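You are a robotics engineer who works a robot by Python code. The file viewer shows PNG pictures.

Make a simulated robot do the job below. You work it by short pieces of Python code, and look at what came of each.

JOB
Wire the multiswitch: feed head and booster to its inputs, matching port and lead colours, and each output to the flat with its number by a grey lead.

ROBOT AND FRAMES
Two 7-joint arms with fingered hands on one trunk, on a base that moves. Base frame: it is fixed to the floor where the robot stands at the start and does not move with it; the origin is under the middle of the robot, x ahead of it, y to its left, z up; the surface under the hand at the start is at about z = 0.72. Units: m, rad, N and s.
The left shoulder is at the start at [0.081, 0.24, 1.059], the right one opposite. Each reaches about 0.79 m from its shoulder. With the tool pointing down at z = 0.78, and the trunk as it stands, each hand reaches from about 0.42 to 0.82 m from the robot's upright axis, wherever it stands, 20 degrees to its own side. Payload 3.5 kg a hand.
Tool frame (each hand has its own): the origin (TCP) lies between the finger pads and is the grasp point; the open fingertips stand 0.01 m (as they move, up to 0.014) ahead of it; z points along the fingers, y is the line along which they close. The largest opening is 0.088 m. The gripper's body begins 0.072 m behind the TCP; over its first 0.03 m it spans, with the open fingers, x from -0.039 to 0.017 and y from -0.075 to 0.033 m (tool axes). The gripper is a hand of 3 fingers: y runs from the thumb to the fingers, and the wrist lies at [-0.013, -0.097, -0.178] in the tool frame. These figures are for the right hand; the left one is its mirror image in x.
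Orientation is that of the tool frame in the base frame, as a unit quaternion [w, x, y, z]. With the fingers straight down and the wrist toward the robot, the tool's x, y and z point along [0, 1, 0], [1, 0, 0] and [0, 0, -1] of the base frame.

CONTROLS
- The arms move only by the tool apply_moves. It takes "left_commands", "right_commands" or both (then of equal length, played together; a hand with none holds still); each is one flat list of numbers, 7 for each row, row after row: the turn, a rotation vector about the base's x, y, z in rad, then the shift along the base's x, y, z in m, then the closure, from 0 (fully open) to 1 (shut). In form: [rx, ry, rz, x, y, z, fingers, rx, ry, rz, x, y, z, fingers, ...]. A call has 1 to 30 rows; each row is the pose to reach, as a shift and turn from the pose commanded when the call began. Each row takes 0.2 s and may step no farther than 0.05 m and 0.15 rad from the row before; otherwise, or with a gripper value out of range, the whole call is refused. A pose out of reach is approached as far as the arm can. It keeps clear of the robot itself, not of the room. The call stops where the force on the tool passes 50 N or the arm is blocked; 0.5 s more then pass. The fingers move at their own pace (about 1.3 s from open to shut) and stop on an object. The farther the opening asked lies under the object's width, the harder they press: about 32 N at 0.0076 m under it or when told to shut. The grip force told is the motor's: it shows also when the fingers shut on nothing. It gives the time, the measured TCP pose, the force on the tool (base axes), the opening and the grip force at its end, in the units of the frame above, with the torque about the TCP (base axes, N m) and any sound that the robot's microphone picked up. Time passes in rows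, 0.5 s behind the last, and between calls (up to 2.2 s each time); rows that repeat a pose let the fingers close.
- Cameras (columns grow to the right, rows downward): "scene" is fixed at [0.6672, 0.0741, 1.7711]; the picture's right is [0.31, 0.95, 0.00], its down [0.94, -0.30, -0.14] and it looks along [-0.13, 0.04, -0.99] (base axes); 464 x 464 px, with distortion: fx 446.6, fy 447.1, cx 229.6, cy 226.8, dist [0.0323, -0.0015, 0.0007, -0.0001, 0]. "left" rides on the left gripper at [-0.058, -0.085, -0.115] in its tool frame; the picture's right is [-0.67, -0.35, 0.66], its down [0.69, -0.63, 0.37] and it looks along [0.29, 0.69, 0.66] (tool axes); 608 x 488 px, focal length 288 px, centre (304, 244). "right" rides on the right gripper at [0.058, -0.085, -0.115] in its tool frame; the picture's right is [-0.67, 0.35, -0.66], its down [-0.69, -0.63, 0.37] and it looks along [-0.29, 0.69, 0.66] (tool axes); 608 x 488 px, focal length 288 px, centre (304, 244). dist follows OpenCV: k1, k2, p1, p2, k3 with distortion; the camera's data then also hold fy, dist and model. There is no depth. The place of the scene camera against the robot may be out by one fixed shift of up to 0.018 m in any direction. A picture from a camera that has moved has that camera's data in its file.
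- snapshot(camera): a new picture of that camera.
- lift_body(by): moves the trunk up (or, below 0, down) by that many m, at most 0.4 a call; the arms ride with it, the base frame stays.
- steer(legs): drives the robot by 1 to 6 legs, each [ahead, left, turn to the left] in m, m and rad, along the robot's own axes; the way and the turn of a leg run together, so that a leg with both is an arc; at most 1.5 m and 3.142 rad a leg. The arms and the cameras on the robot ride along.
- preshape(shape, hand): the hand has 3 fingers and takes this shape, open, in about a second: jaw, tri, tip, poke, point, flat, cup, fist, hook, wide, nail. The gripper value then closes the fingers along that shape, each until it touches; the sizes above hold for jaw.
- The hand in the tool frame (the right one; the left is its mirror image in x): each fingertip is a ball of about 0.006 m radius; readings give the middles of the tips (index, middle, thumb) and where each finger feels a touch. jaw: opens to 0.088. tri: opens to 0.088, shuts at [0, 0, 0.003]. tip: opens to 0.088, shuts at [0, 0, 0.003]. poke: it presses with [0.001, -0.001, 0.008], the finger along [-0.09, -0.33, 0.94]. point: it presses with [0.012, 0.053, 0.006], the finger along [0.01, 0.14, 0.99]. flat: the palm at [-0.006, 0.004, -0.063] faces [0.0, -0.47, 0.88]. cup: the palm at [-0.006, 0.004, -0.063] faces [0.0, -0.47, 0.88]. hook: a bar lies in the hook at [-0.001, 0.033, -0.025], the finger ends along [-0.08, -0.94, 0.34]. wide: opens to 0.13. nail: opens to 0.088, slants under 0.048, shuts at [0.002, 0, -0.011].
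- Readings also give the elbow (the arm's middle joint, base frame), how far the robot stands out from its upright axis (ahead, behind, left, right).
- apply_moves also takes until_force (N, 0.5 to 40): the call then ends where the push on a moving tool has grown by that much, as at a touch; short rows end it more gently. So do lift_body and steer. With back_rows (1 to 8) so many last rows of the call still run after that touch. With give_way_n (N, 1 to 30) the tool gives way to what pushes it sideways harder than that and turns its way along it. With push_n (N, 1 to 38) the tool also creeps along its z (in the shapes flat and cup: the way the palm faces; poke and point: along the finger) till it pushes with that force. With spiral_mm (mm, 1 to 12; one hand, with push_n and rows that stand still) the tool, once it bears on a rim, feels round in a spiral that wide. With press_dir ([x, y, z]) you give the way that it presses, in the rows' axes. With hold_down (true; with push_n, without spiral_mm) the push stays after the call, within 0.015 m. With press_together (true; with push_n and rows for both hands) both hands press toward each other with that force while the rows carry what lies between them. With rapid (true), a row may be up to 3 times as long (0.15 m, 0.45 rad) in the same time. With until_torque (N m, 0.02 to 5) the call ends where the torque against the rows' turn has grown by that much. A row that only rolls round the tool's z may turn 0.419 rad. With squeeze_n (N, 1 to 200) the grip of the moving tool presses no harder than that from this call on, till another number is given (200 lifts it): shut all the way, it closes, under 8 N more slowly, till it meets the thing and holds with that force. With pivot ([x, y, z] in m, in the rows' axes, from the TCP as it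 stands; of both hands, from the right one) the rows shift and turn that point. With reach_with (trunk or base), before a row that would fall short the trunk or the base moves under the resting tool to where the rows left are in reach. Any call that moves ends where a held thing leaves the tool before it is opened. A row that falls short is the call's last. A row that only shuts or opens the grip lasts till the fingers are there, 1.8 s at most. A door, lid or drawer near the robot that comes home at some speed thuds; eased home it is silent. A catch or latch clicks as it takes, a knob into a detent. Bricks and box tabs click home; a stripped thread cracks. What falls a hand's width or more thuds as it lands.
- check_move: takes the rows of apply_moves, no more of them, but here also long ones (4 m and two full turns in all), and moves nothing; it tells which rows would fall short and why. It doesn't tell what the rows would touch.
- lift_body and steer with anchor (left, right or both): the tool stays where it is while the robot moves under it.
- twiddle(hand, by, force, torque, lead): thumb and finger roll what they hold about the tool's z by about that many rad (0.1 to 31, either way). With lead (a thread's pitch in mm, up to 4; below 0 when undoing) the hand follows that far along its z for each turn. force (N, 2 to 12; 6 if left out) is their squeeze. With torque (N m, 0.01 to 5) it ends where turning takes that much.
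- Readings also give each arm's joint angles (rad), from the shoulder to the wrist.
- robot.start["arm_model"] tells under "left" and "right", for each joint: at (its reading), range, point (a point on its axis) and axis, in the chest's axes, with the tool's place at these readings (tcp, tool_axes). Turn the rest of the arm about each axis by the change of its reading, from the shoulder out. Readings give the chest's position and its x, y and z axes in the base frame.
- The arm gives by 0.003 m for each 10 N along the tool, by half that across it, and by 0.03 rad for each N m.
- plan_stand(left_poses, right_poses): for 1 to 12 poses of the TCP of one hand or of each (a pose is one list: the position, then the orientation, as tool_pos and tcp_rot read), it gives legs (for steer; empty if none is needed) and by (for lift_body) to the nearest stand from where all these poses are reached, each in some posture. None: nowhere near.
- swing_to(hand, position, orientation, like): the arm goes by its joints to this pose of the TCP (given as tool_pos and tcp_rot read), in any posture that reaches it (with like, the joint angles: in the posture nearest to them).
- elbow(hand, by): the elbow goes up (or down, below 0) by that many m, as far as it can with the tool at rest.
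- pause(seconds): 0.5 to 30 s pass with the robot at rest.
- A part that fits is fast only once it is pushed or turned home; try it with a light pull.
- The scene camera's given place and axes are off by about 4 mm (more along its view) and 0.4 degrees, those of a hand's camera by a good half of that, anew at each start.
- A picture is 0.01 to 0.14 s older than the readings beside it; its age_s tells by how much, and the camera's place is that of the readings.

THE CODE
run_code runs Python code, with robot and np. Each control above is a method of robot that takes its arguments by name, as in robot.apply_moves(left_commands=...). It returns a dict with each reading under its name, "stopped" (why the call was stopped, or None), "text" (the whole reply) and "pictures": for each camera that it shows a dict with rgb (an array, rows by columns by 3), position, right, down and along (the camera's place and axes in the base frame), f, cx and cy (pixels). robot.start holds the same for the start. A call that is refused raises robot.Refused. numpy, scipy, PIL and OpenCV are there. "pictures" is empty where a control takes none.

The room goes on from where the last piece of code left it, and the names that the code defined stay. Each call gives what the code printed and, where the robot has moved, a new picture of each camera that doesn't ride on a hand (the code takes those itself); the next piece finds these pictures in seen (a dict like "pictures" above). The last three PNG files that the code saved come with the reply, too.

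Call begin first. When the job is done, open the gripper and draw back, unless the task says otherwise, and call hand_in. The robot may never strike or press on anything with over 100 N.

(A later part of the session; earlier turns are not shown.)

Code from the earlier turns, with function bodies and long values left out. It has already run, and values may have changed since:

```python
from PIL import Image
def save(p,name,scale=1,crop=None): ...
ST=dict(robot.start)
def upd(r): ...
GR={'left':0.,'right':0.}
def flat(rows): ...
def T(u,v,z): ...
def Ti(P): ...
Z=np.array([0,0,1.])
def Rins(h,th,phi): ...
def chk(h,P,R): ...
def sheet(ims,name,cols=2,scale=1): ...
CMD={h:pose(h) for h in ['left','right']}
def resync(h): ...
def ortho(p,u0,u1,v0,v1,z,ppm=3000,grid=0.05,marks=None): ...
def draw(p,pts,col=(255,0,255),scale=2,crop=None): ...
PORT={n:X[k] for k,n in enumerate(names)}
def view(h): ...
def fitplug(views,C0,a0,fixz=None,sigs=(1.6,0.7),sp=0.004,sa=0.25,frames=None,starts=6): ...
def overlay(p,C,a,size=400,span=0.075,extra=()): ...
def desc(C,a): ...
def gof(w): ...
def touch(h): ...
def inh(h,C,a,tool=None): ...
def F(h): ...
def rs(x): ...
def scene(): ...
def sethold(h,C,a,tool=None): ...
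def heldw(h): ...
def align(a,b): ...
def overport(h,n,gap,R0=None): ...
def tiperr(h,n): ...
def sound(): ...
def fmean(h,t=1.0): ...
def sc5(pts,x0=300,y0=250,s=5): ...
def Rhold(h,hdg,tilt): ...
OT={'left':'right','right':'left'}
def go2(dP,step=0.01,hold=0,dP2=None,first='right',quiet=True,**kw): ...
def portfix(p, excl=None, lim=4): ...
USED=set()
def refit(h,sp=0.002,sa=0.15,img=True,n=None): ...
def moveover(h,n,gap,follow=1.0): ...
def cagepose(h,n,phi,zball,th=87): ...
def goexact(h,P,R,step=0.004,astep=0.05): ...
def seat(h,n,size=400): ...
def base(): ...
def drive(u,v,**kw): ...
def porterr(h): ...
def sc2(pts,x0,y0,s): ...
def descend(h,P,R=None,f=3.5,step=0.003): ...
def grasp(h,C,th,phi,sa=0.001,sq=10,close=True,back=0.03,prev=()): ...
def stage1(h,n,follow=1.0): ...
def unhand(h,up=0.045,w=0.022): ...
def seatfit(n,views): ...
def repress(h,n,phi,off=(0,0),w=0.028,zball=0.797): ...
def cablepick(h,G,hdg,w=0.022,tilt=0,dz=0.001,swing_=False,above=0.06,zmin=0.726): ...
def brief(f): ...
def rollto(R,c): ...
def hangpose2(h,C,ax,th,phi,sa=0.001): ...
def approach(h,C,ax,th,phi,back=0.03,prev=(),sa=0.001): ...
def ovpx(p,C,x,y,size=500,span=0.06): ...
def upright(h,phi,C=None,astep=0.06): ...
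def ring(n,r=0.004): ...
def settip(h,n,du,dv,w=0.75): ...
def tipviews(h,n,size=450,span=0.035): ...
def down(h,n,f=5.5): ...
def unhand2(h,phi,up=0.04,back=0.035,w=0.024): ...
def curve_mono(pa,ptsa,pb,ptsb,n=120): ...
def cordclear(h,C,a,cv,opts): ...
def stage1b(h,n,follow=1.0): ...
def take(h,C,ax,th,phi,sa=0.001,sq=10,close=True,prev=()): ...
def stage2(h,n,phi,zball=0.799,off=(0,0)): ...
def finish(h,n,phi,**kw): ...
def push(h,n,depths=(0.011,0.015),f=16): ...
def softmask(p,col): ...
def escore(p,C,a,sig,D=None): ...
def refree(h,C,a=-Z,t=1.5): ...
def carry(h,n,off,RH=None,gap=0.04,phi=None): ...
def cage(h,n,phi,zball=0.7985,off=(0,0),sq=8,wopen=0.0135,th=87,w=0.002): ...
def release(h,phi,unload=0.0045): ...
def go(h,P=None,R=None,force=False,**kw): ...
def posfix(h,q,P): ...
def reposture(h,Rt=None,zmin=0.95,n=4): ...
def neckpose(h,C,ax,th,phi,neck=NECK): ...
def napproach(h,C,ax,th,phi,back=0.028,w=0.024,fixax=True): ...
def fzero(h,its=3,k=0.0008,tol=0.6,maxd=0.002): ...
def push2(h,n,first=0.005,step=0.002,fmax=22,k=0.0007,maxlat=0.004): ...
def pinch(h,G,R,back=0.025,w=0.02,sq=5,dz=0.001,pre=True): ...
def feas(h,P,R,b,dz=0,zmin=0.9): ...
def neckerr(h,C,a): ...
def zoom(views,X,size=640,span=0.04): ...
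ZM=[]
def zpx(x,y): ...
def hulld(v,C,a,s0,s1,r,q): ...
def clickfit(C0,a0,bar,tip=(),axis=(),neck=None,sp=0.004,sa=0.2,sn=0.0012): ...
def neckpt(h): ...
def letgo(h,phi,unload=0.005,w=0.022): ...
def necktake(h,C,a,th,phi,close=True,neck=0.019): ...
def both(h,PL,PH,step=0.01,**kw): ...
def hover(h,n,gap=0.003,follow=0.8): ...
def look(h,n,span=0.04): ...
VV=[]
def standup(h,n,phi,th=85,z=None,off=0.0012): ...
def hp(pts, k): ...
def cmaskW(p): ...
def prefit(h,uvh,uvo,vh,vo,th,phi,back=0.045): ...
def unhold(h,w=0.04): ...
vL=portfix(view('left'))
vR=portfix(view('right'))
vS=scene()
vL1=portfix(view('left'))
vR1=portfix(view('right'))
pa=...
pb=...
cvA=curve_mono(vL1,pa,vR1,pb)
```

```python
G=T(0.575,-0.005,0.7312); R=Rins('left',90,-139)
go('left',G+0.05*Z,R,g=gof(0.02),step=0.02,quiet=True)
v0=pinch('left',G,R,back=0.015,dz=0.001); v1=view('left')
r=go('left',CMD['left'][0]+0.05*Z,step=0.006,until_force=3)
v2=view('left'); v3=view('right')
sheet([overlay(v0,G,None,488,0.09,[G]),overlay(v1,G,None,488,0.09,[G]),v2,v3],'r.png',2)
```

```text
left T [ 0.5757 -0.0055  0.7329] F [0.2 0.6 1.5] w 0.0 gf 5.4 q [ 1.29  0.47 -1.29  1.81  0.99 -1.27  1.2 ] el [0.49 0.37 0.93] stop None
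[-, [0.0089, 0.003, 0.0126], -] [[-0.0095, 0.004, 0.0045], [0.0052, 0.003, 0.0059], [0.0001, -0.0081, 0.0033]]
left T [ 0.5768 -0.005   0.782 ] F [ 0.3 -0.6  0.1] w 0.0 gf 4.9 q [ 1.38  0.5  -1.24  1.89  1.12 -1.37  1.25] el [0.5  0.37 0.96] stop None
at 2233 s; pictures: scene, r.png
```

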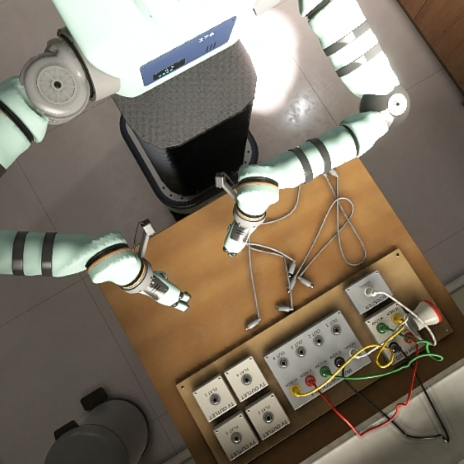

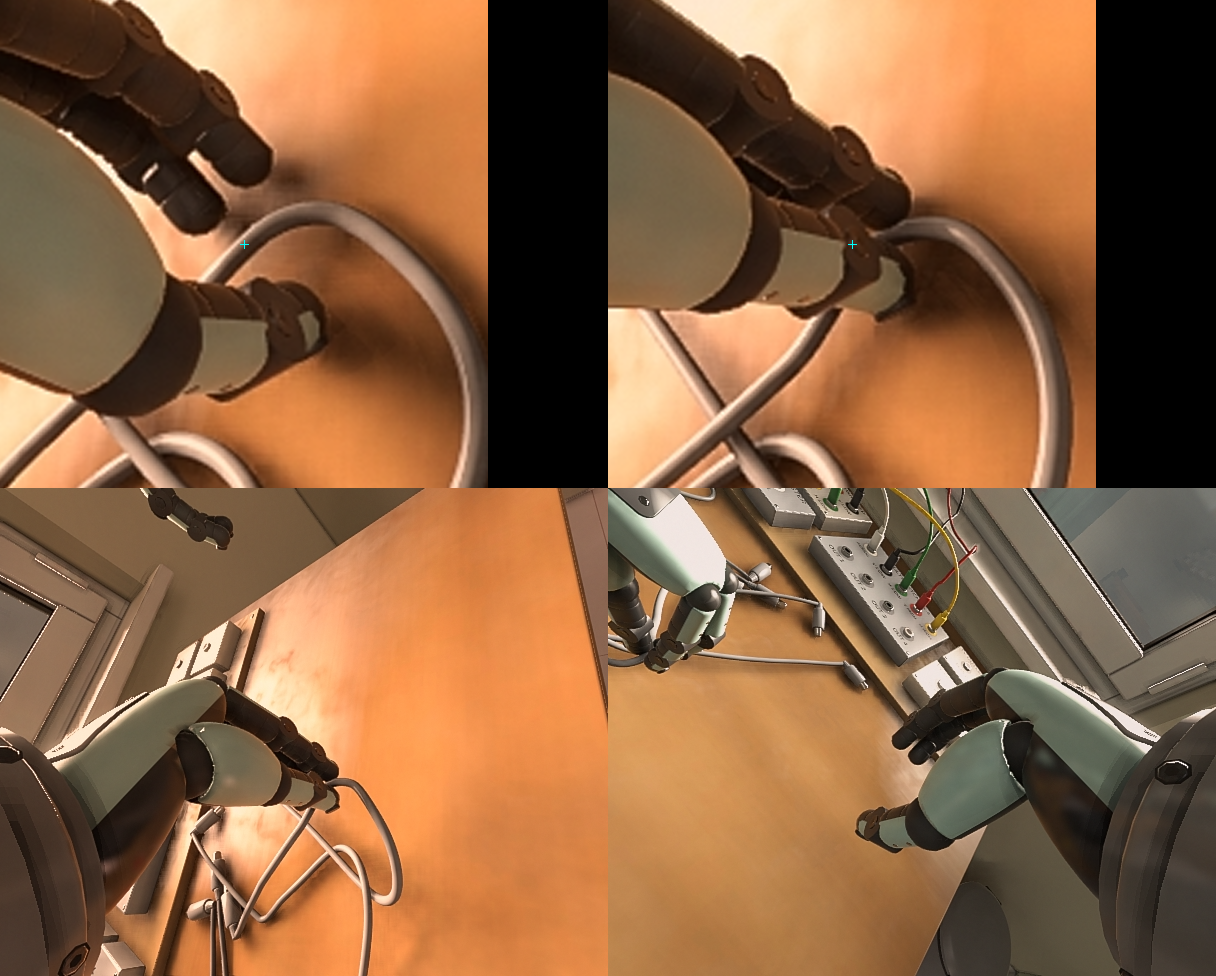

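```python
r=go('left',T(0.62,0.03,0.88),step=0.007,until_force=3)
go('right',T(0.62,-0.17,0.88),Rins('right',55,105),step=0.025,quiet=True)
v2=view('left'); v3=view('right')
sheet([v2,v3],'r.png',2)
```

```text
left T [0.6182 0.0294 0.8805] F [ 0.3  0.4 -0.5] w 0.0 gf 4.4 q [ 1.54  0.67 -1.11  1.89  1.44 -1.41  1.12] el [0.52 0.4  1.03] stop None
at 2242 s; pictures: scene, r.png
```

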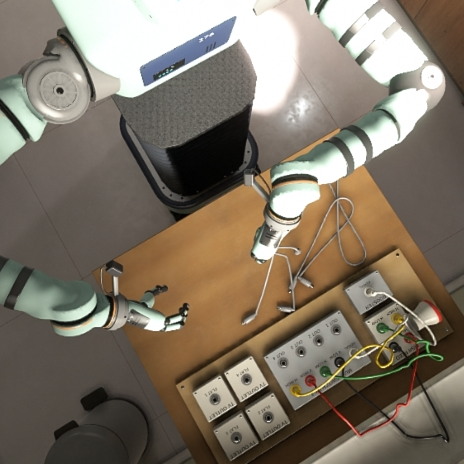

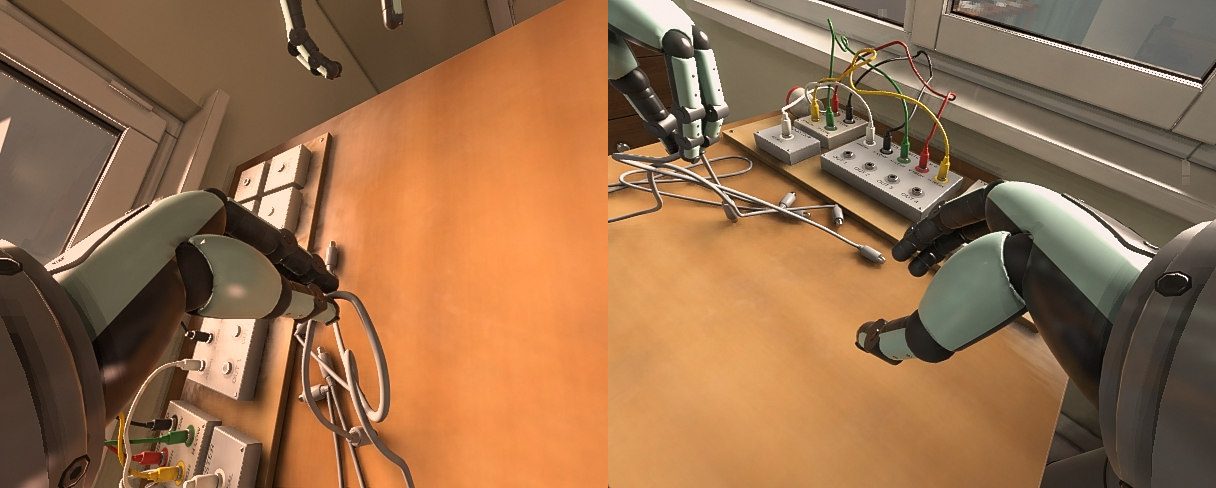

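```python
go('right',T(0.60,-0.22,0.90),Rins('right',50,100),step=0.025,quiet=True)
r=go('left',T(0.70,0.0,0.99),Rins('left',85,-125),step=0.007,until_force=3)
v2=view('left'); v3=view('right')
sheet([v2,v3],'r.png',2)
```

```text
left T [0.7004 0.0004 0.9889] F [-0.1  0.3  0.8] w 0.0 gf 5.2 q [ 1.81  0.55 -1.04  1.46  1.68 -1.51  1.16] el [0.53 0.34 1.1 ] stop None
at 2252 s; pictures: scene, r.png
```

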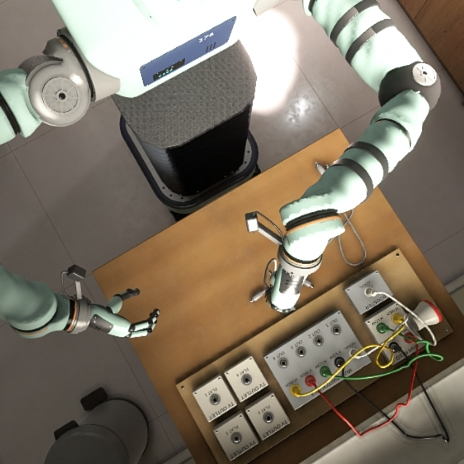

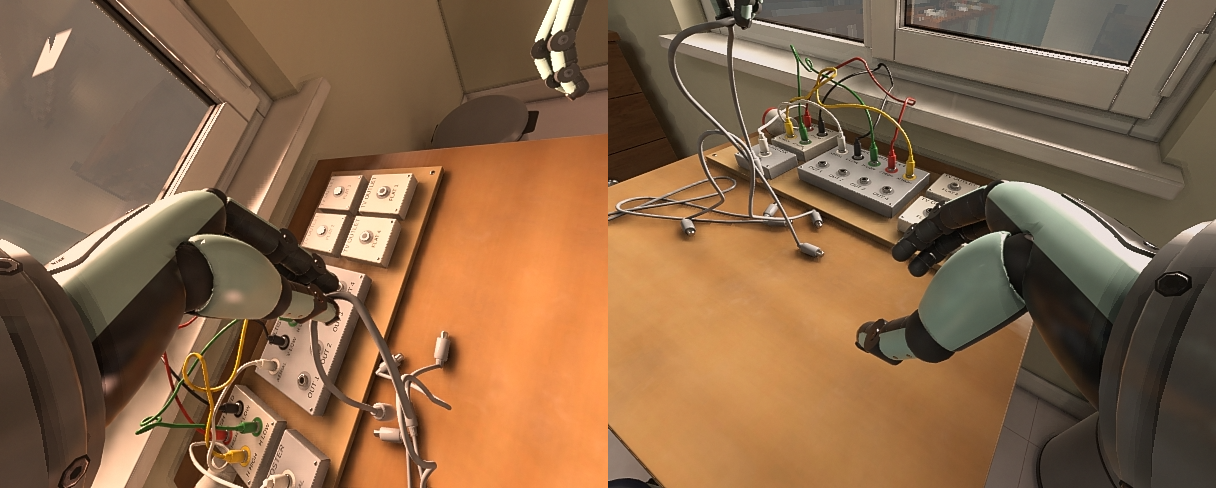

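```python
a_=Image.fromarray(v3['rgb']).crop((0,0,250,280)).resize((875,980),Image.LANCZOS)
b_=Image.fromarray(v2['rgb']).crop((290,280,490,488)).resize((700,728),Image.LANCZOS)
sheet([a_,b_],'r.png',2,0.85)
```

```text
at 2252 s; pictures: r.png
```

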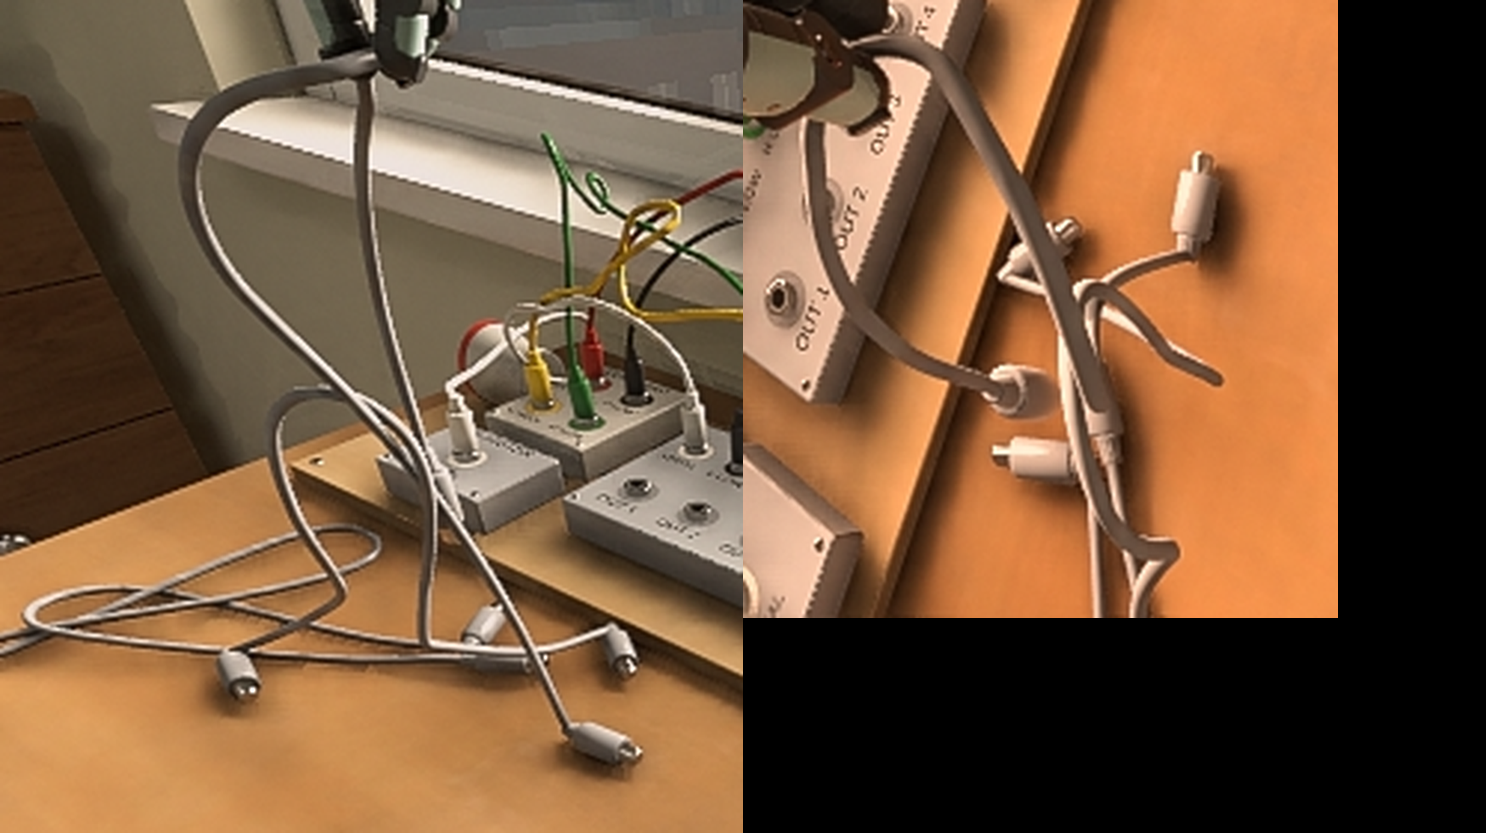

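```python
r=go('left',T(0.71,-0.02,1.05),step=0.006,until_force=3,quiet=True); v3a=view('right')
r=go('left',T(0.71,-0.03,1.11),step=0.006,until_force=3)
v2=view('left'); v3=view('right')
sheet([Image.fromarray(v['rgb']).crop((0,0,300,300)).resize((600,600),Image.LANCZOS) for v in (v3a,v3)],'r.png',2)
```

```text
left T [ 0.7097 -0.0292  1.1104] F [ 1.1  0.2 -1.3] w 0.0 gf 4.8 q [ 2.08  0.43 -0.96  1.09  1.9  -1.67  1.07] el [0.51 0.28 1.17] stop None
at 2262 s; pictures: scene, r.png
```

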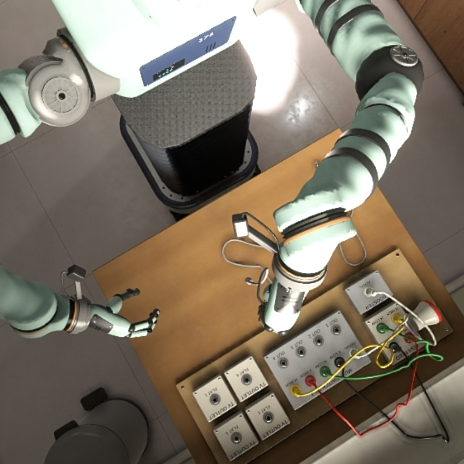

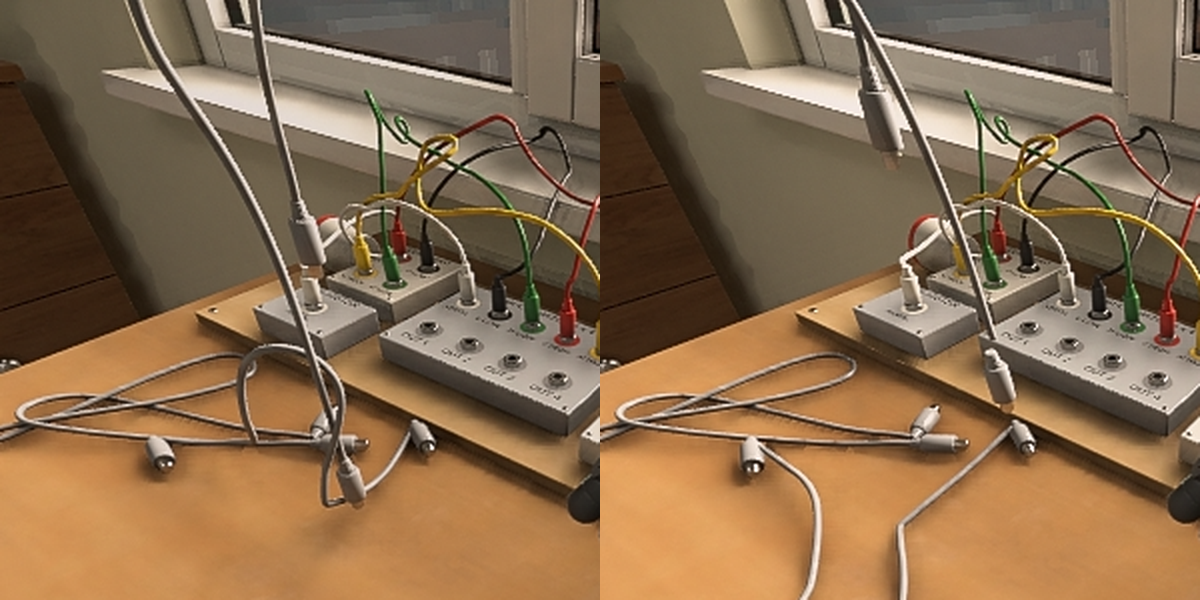

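```python
go('left',T(0.71,-0.01,1.15),Rins('left',70,-125),step=0.008,astep=0.05,quiet=True)
go('right',T(0.70,-0.11,0.89),Rins('right',68,80),g=gof(0.024),step=0.02,quiet=True)
upd(robot.pause(seconds=3))
vL=portfix(view('left')); vR=portfix(view('right')); sheet([vL,vR],'r.png',2)
```

```text
at 2276 s; pictures: scene, r.png
```

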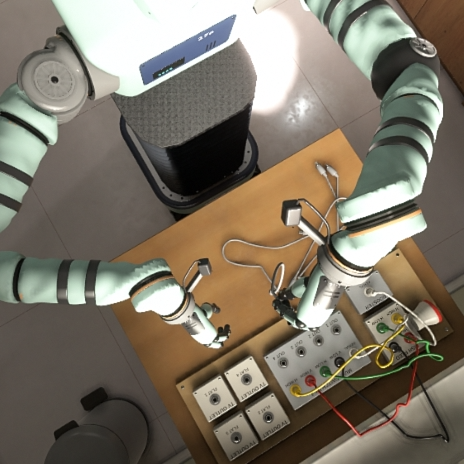

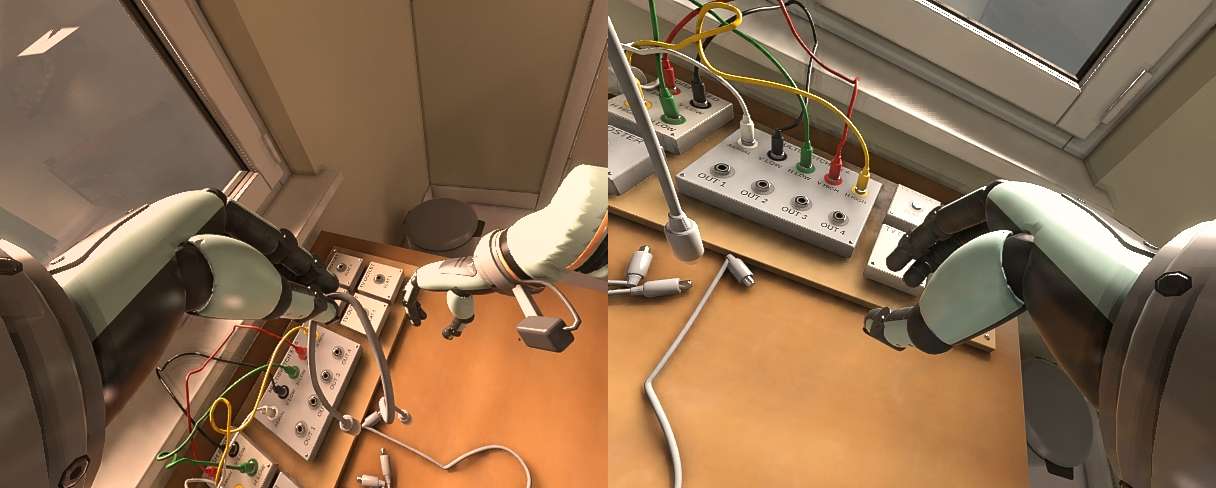

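```python
h='right'
C,a=prefit('right',(684-608,240),(403,417),vR,vL,73,82)
```

```text
[0.7008 0.0045 0.8631] [[1.4, -0.7], [0.4, 0.6]]
1 None
C [0.7027 0.0065 0.8633] head 29.7 pitch -84.6 5.4
at 2281 s; pictures: scene, r.png
```

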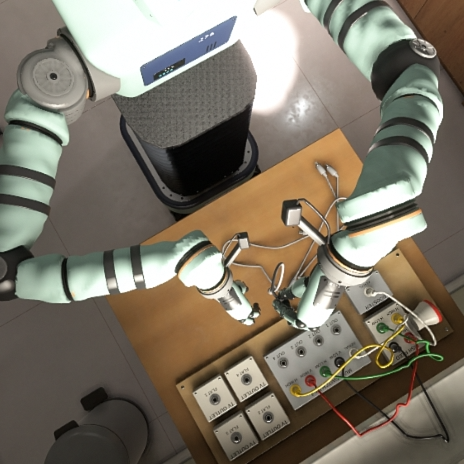

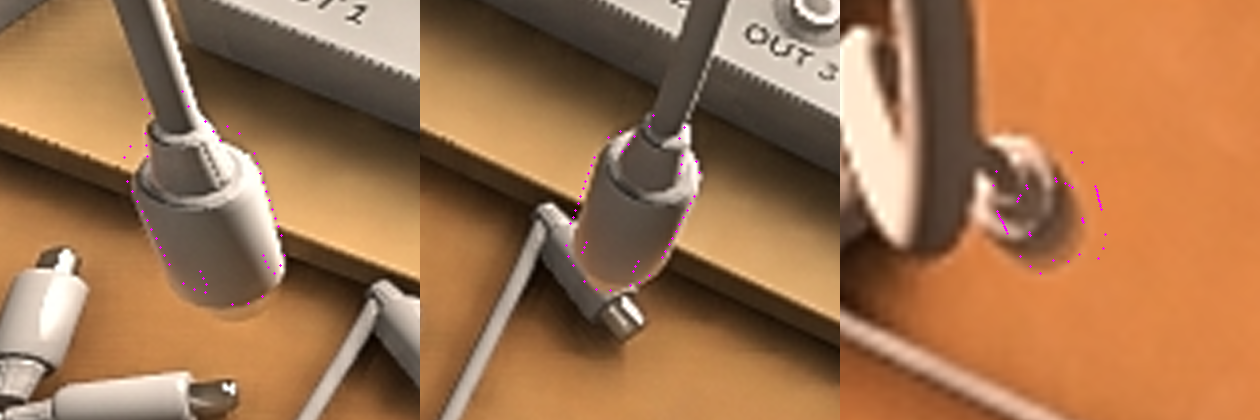

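```python
C,a,sc=fitplug([ZM[0][0],ZM[1][0]],C,-Z,starts=5,sp=0.003,sa=0.03); print(desc(C,a),sc)
necktake('right',C,-Z,73,82)
```

```text
C [0.7017 0.0058 0.863 ] head -48.0 pitch -89.6 6.146486410384437
moved [-0.2 -0.4 -0.6] neck err (tool) [-1.4  0.2  0.2] 4.4
0.0043 3.6 [-, [-0.0049, 0.0037, 0.0037], [0.0004, -0.0004, 0.0034]] [[0.0061, 0.0064, 0.0032], [-0.0083, 0.0071, 0.0032], [0.0008, -0.0056, 0.0017]]
at 2288 s; pictures: scene, r.png
```

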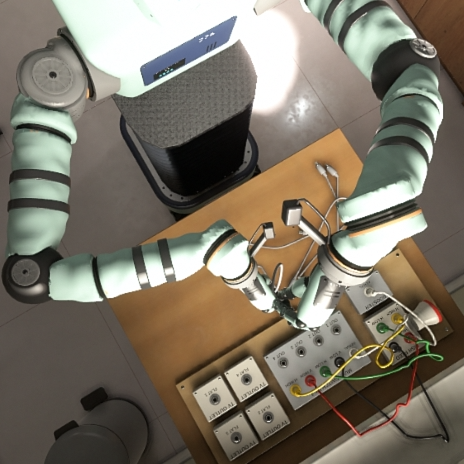

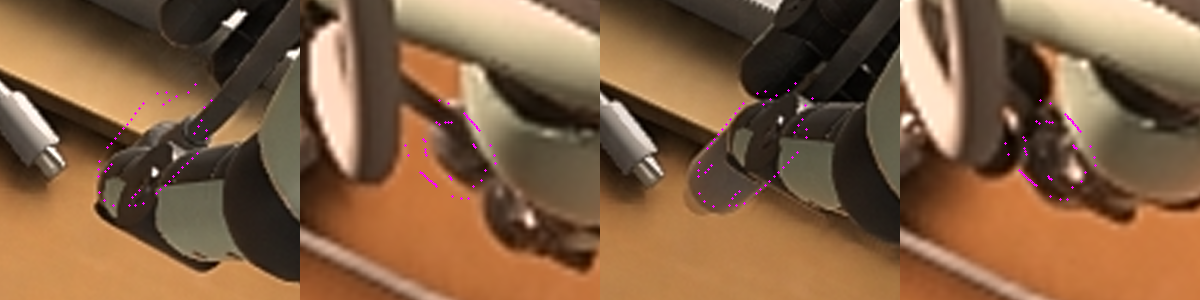

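```python
go(h,CMD[h][0]+0.02*Z,step=0.01,quiet=True)
N=neckpt(h); P=N+T(-0.015,0.07,0.25); R=Rins('left',50,-105); print(chk('left',P,R))
go('left',P,R,step=0.008,astep=0.06,quiet=True,hold=1,until_force=2.5)
drive(0.21,0.03)
upd(robot.lift_body(by=-0.06)); resync('left'); resync('right')
N=neckpt(h); print(Ti(N),Ti(CMD['left'][0]-N))
d=T(0.80,0.04,0.835)-N; go2(d,step=0.008,first=h,hold=2)
upd(robot.pause(seconds=1))
print(touch(h),ST[h+'_finger_force'])
va=portfix(view(h)); vb=portfix(view(OT[h])); sheet([va,vb],'r.png',2); zoom([va,vb],neckpt(h)-0.022*Z,span=0.05)
```

```text
every row is in reach
base [0.2148 0.0275 0.216 ] None
[ 0.7915 -0.0473  0.8442] [-0.0141  0.0677  0.2507]
[-, [-0.0054, 0.0037, 0.0036], [0.0001, -0.0012, 0.0034]] 3.0
at 2306 s; pictures: scene, r.png, z.png
```

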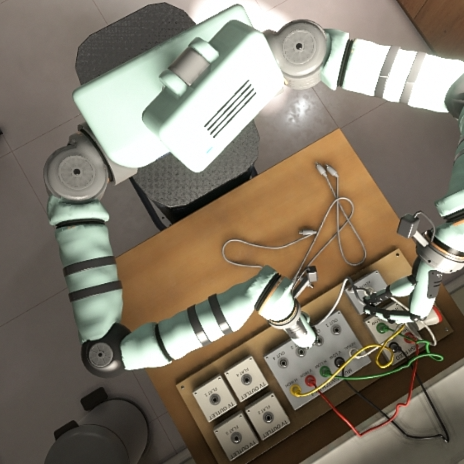

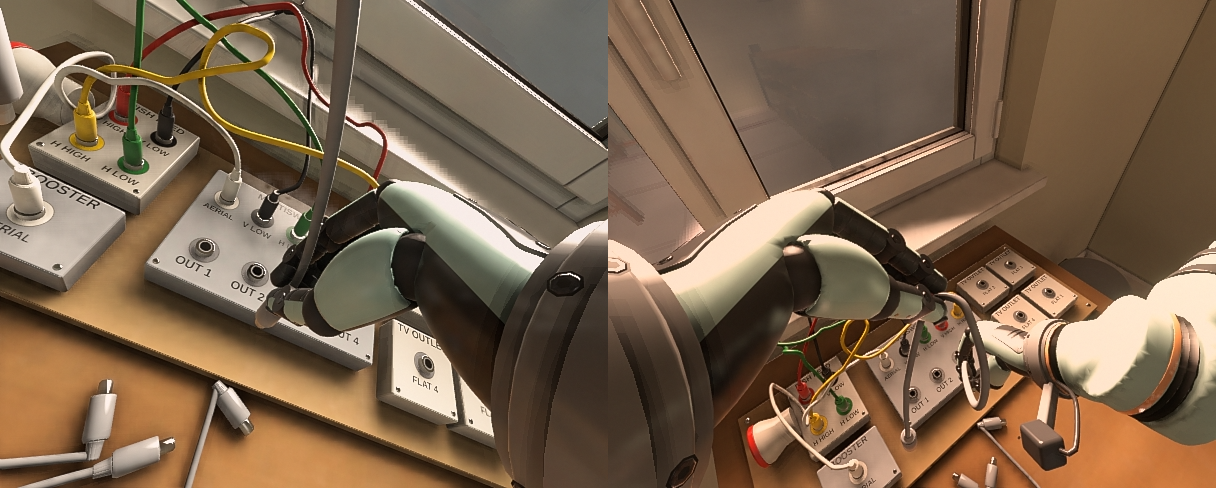

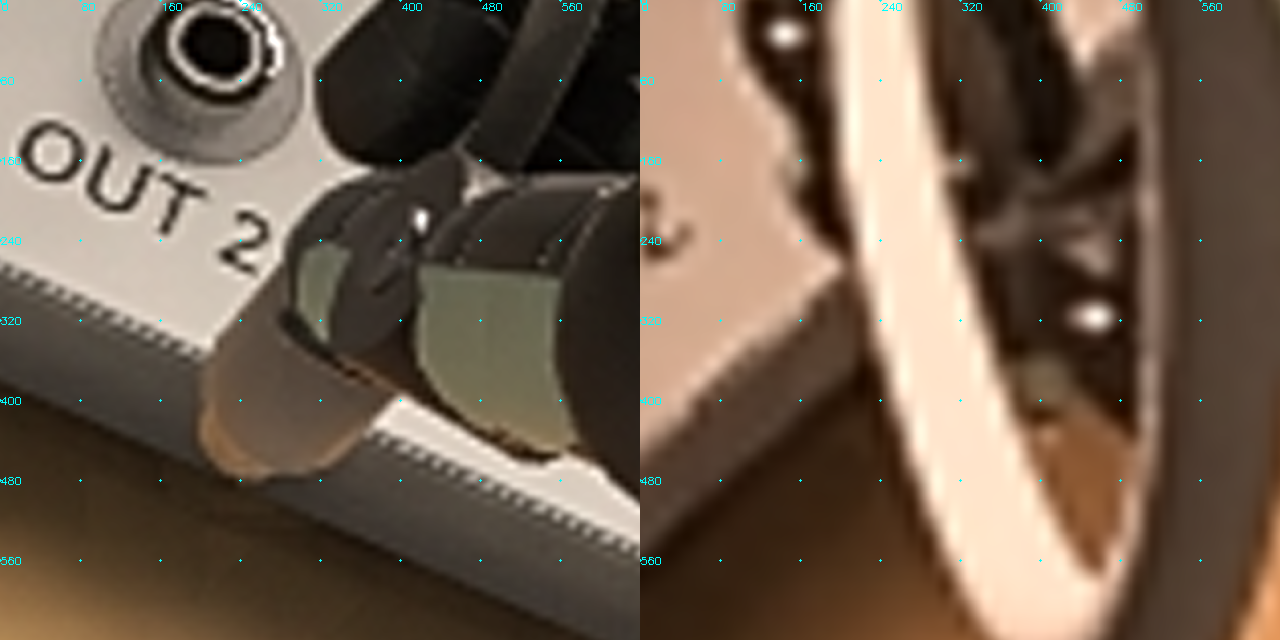

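```python
go('left',CMD['left'][0]+T(-0.012,0.03,-0.012),step=0.006,quiet=True,until_force=2.5)
upd(robot.pause(seconds=1))
va=portfix(view(h)); vb=portfix(view(OT[h])); zoom([va,vb],neckpt(h)-0.022*Z,span=0.05); print(touch(h),ST[h+'_finger_force'])
```

```text
[-, [-0.0051, 0.0044, 0.0055], [0.0, -0.0015, 0.0032]] 3.5
at 2313 s; pictures: scene, z.png
```

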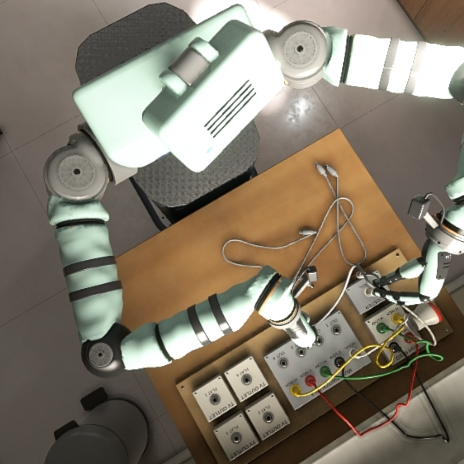

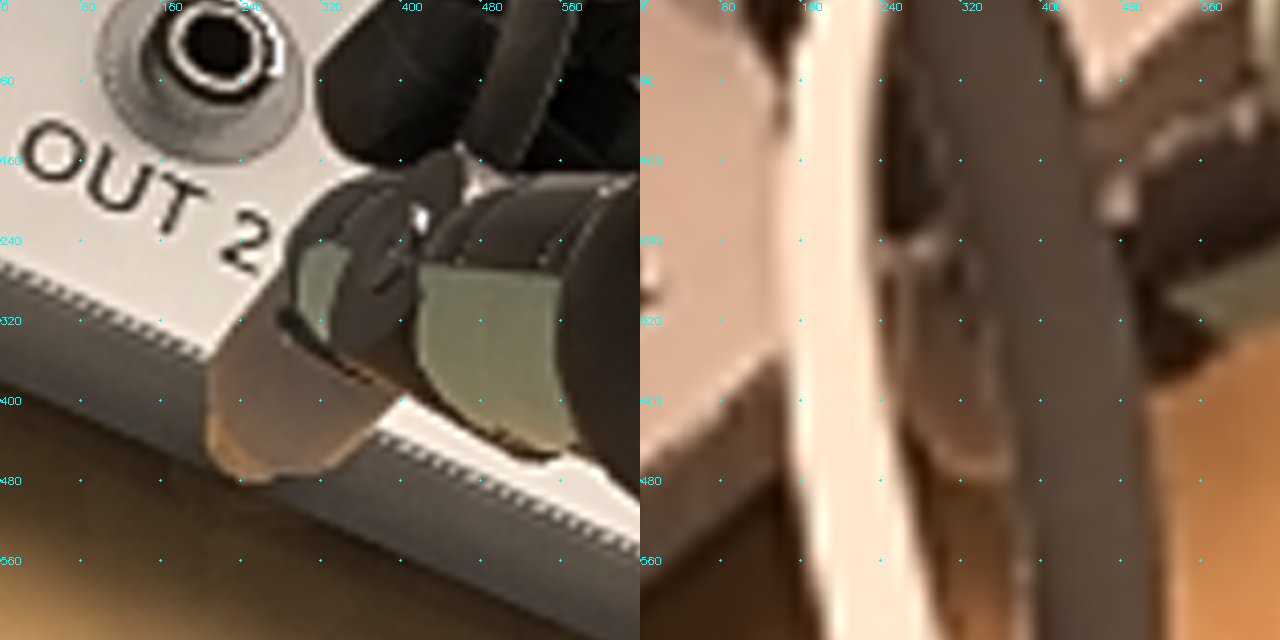

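```python
C3,a3=clickfit(neckpt(h)-0.02*Z,-Z,[(283,265),(245,310),(215,350),(207,390),(222,435),(280,475),(325,468),(362,432),(398,398),(903,300),(903,380),(920,440)],tip=[(208,440),(222,468),(250,483),(965,476)],sa=0.2,sp=0.003)
print(inh(h,C3,a3),np.round(Ti(C3-0.018*a3-neckpt(h))*1000,1))
sethold(h,C3,a3); n='o2'
hover(h,n,0.005,follow=0.9)
C,a=heldw(h); sheet([overlay(v,C,a,400,0.05) for v in VV],'r.png',2)
```

```text
C [0.8007 0.0374 0.8156] head -171.1 pitch -87.4 rms 0.89 tip sd [0.8 0.3 1.6]
inhand c [-7.3 -0.3 20.6] th 72.5 yaw -2.2 [-0.5 -1.3 -1.5]
(array([1.2, 0.3, 4.6]), 2.5) [-0.1 -0.1  0.6] [-0.3  0.4 -0.8] [-, [-0.0052, 0.0043, 0.0035], [-0.0013, -0.0012, 0.003]]
at 2320 s; pictures: scene, z.png, r.png
```

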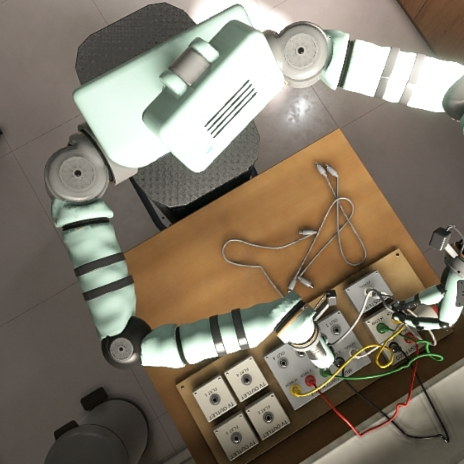

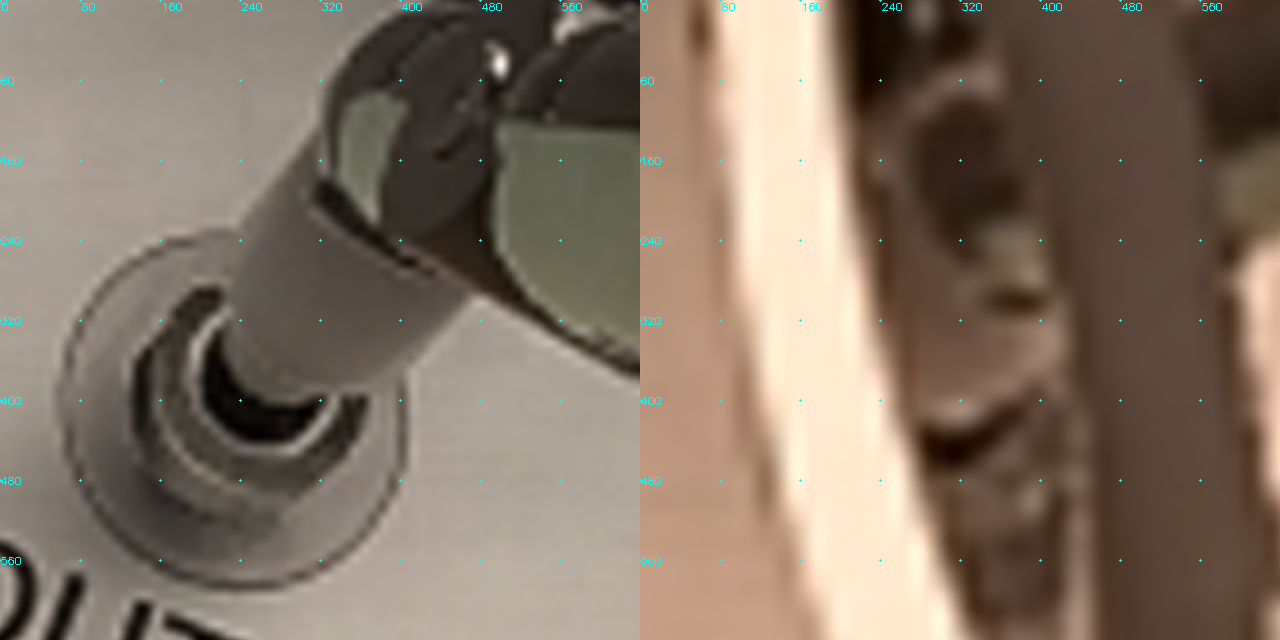

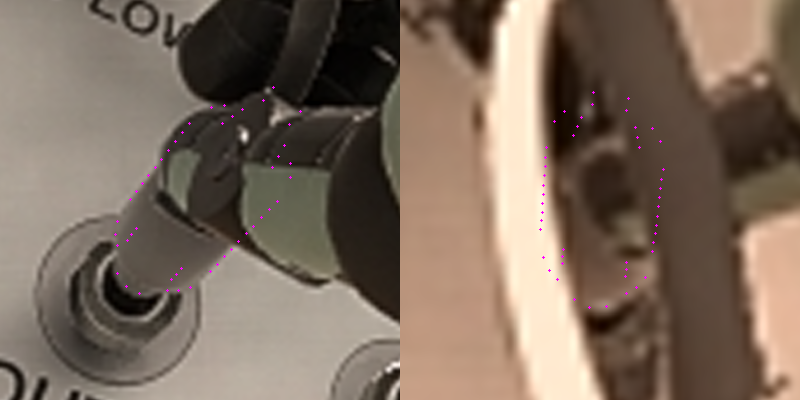

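```python
def enter(h,n,corr_=(0,0),dz=0.008,follow=1.0):
    if any(corr_): go2(T(corr_[0]/1000,corr_[1]/1000,0),first=h,hold=1)
    r=go2(-dz*Z,step=0.001,until_force=3,first=h,dP2=-dz*Z*follow); print(tiperr(h,n),sound(),np.round(Ti(neckpt(h)-PORT[n])*1000,1),np.round(Ti(fmean(h,0.6)),1),touch(h))
    look(h,n)
enter(h,n,(-0.4,-0.2))
```

```text
right T [0.8577 0.0496 0.8031] F [1.  0.8 0.2] w 0.0062 gf 4.9 q [ 1.69  0.65 -1.16  1.62  1.28 -1.56  2.07] el [ 0.64 -0.27  0.96] stop stopped in row 8 (right hand): the force on the tool changed by as much as was asked; the commanded pose now lies on the row's line, as far along as the tool got
(array([ 0.4, -1.6, -1. ]), 2.6) [] [ 1.8  0.3 39.9] [-0.9 -0.2  0.7] [[0.0021, 0.0029, 0.003], [-0.0055, 0.0055, 0.007], [-0.0005, -0.0016, 0.0023]]
at 2325 s; pictures: scene, z.png
```

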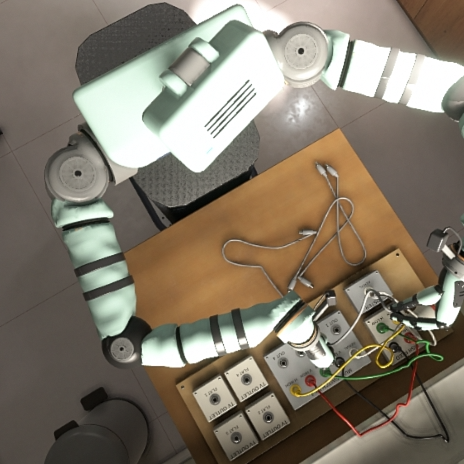

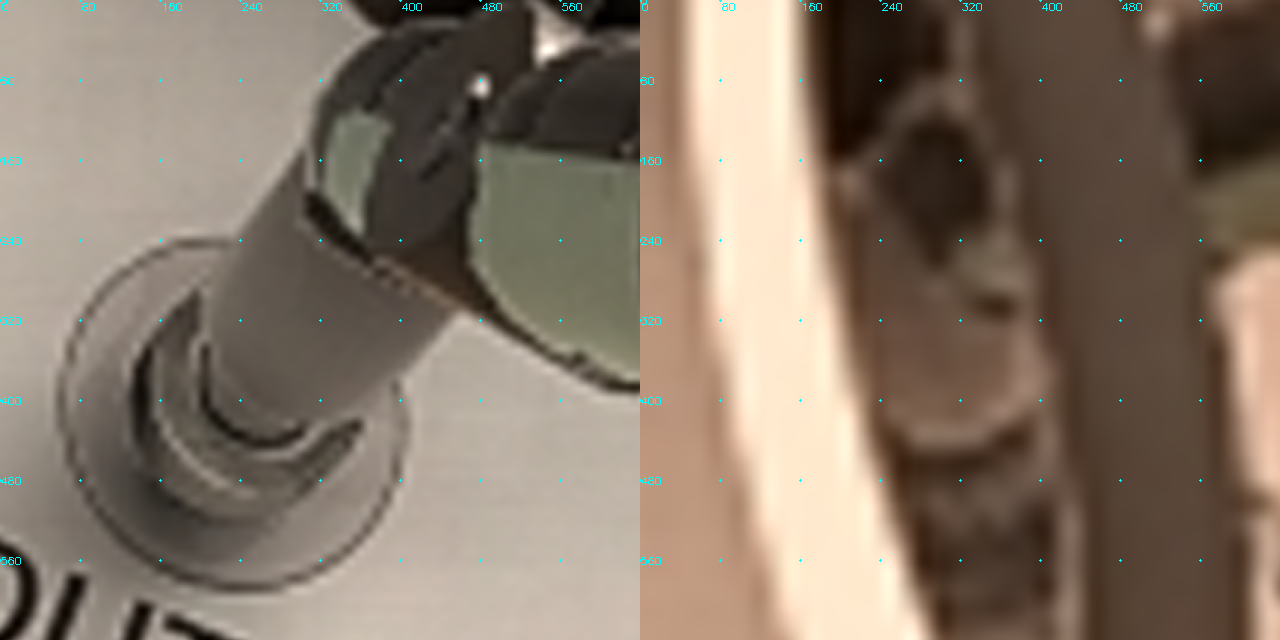

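```python
def finish(h,n,phi,off=0.0005):
    standup(h,n,phi,z=0.039,off=off)
    go(OT[h],CMD[OT[h]][0]-0.006*Z,quiet=True)
    v1=portfix(view(h))
    ok=push2(h,n,first=0.006,fmax=14,k=0); print(ok,np.round(Ti(neckpt(h)-PORT[n])*1000,1))
    v2=portfix(view(h)); v3=portfix(view(OT[h]))
    sheet([overlay(v,PORT[n]+0.011*Z,None,450,0.04) for v in (v1,v2,v3)],'z.png',3)
    if ok: USED.add(n)
    return ok
finish(h,n,82)
```

```text
neck [ 2.9  0.3 40. ]
neck [-0.4  1.1 39.1] [-1.  -0.3  0.6] [-, [-0.0037, 0.0035, 0.0069], [-0.0012, -0.0017, 0.0025]] 2.1
z 0.7991 [ 0.3 -0.7  7.7] [] None [-, [-0.005, 0.004, 0.0088], [-0.0018, -0.0026, 0.0034]]
z 0.7990 [ 0.5 -1.   9.5] [] None [-, [-0.0052, 0.0033, 0.008], [-0.0007, -0.0042, 0.0035]]
z 0.7981 [ 1.1 -1.1 11.6] [] None [-, [-0.0049, 0.0023, 0.0084], [-0.001, -0.0036, 0.0039]]
z 0.7960 [ 0.7 -1.2  8.9] ['heard: snap'] None [-, [-0.005, 0.003, 0.0086], [-0.0009, -0.0046, 0.0038]]
True [-1.9  1.2 31.9]
at 2334 s; pictures: scene, z.png
```

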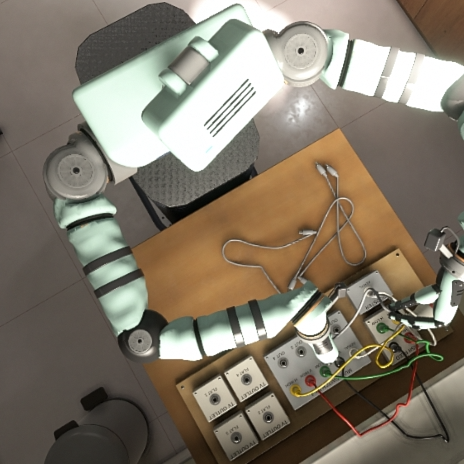

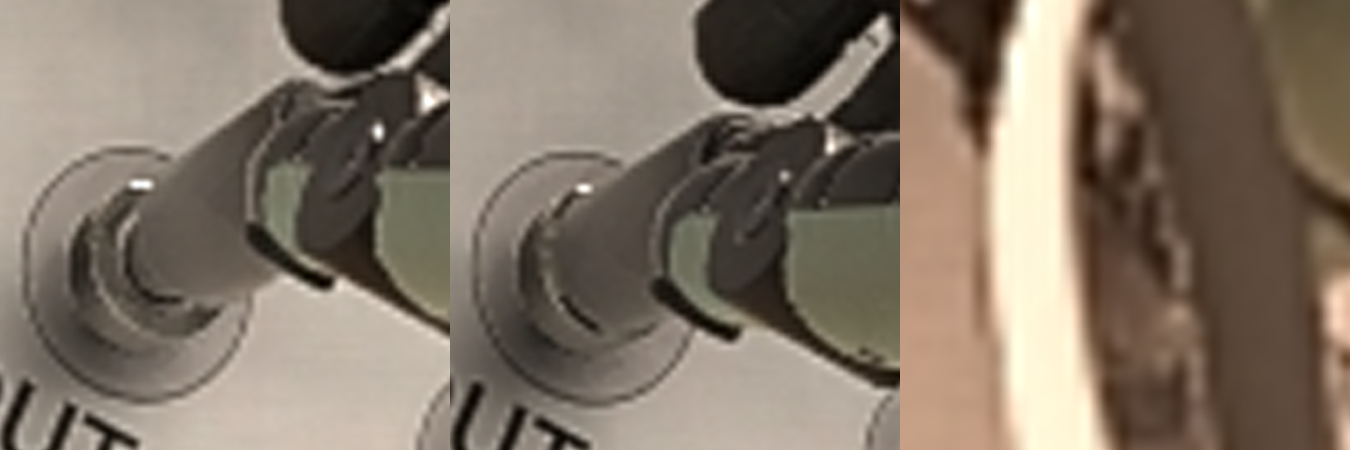

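```python
def extra(h,n,d=0.0025):
    r=upd(robot.apply_moves(**{h+'_commands':flat([[0,0,0,0,0,-d*min(1,(i+1)/3),GR[h]] for i in range(5)])})); CMD[h]=(CMD[h][0]-d*Z,CMD[h][1])
    print('extra',np.round(Ti(F(h)),1),np.round(Ti(neckpt(h)-PORT[n])*1000,1),sound())
extra(h,n); letgo(h,82,unload=0.007)
r=go(h,CMD[h][0]+T(-0.04,-0.04,0.01),step=0.008,quiet=True,until_force=3)
go(h,T(0.77,-0.17,0.89),Rins(h,55,78),step=0.02,quiet=True)
OO=PORT['o2']+0.04*Z
for P,R in [(T(0.79,0.10,1.025),Rins('left',50,-100)),(T(0.785,0.02,1.025),Rins('left',50,-85)),(T(0.80,-0.05,1.02),Rins('left',50,-80))]:
    print(np.linalg.norm(P-OO),chk('left',P,R)[:100])
    r=go('left',P,R,step=0.008,astep=0.05,until_force=2.5,quiet=True)
    if r['stopped']: break
upd(robot.pause(seconds=3))
vL=portfix(view('left')); vR=portfix(view('right')); sheet([vL,vR],'r.png',2)
```

```text
extra [ 2.1 -3.2 11.8] [-1.1  1.2 29. ] []
letgo None [-0.3  0.5  0. ] [ 0.3 -1.2 -0.8] None []
0.23850160904462137 every row is in reach
0.23659120015721716 every row is in reach
0.24692540457676418 every row is in reach
at 2366 s; pictures: scene, r.png
```

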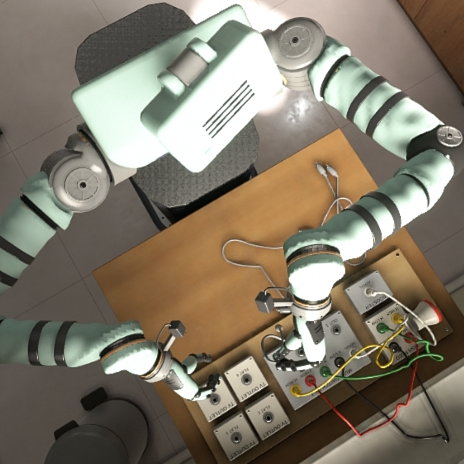

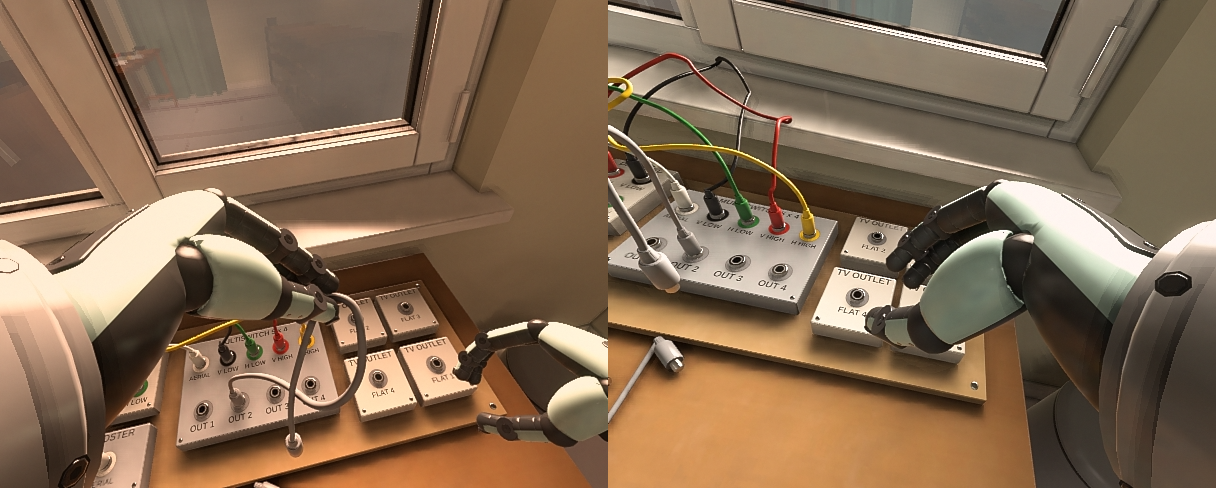

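```python
for ph in (-62,-68):
    c=chk('left',T(0.80,-0.05,1.025),Rins('left',52,ph)); print(ph,c[:120])
    if 'every' in c: break
go('left',T(0.80,-0.05,1.025),Rins('left',52,ph),astep=0.05,until_force=2.5)
go(h,T(0.77,-0.13,0.885),Rins(h,66,82),g=gof(0.024),step=0.02,quiet=True)
upd(robot.pause(seconds=3))
vL=portfix(view('left')); vR=portfix(view('right')); sheet([vL,vR],'r.png',2)
```

```text
-62 every row is in reach
left T [ 0.7999 -0.051   1.0236] F [ 0.9  0.6 -0.3] w 0.0 gf 4.6 q [ 2.22  0.7  -1.23  1.75  1.65 -1.8   2.85] el [0.63 0.29 1.12] stop None
at 2374 s; pictures: scene, r.png
```

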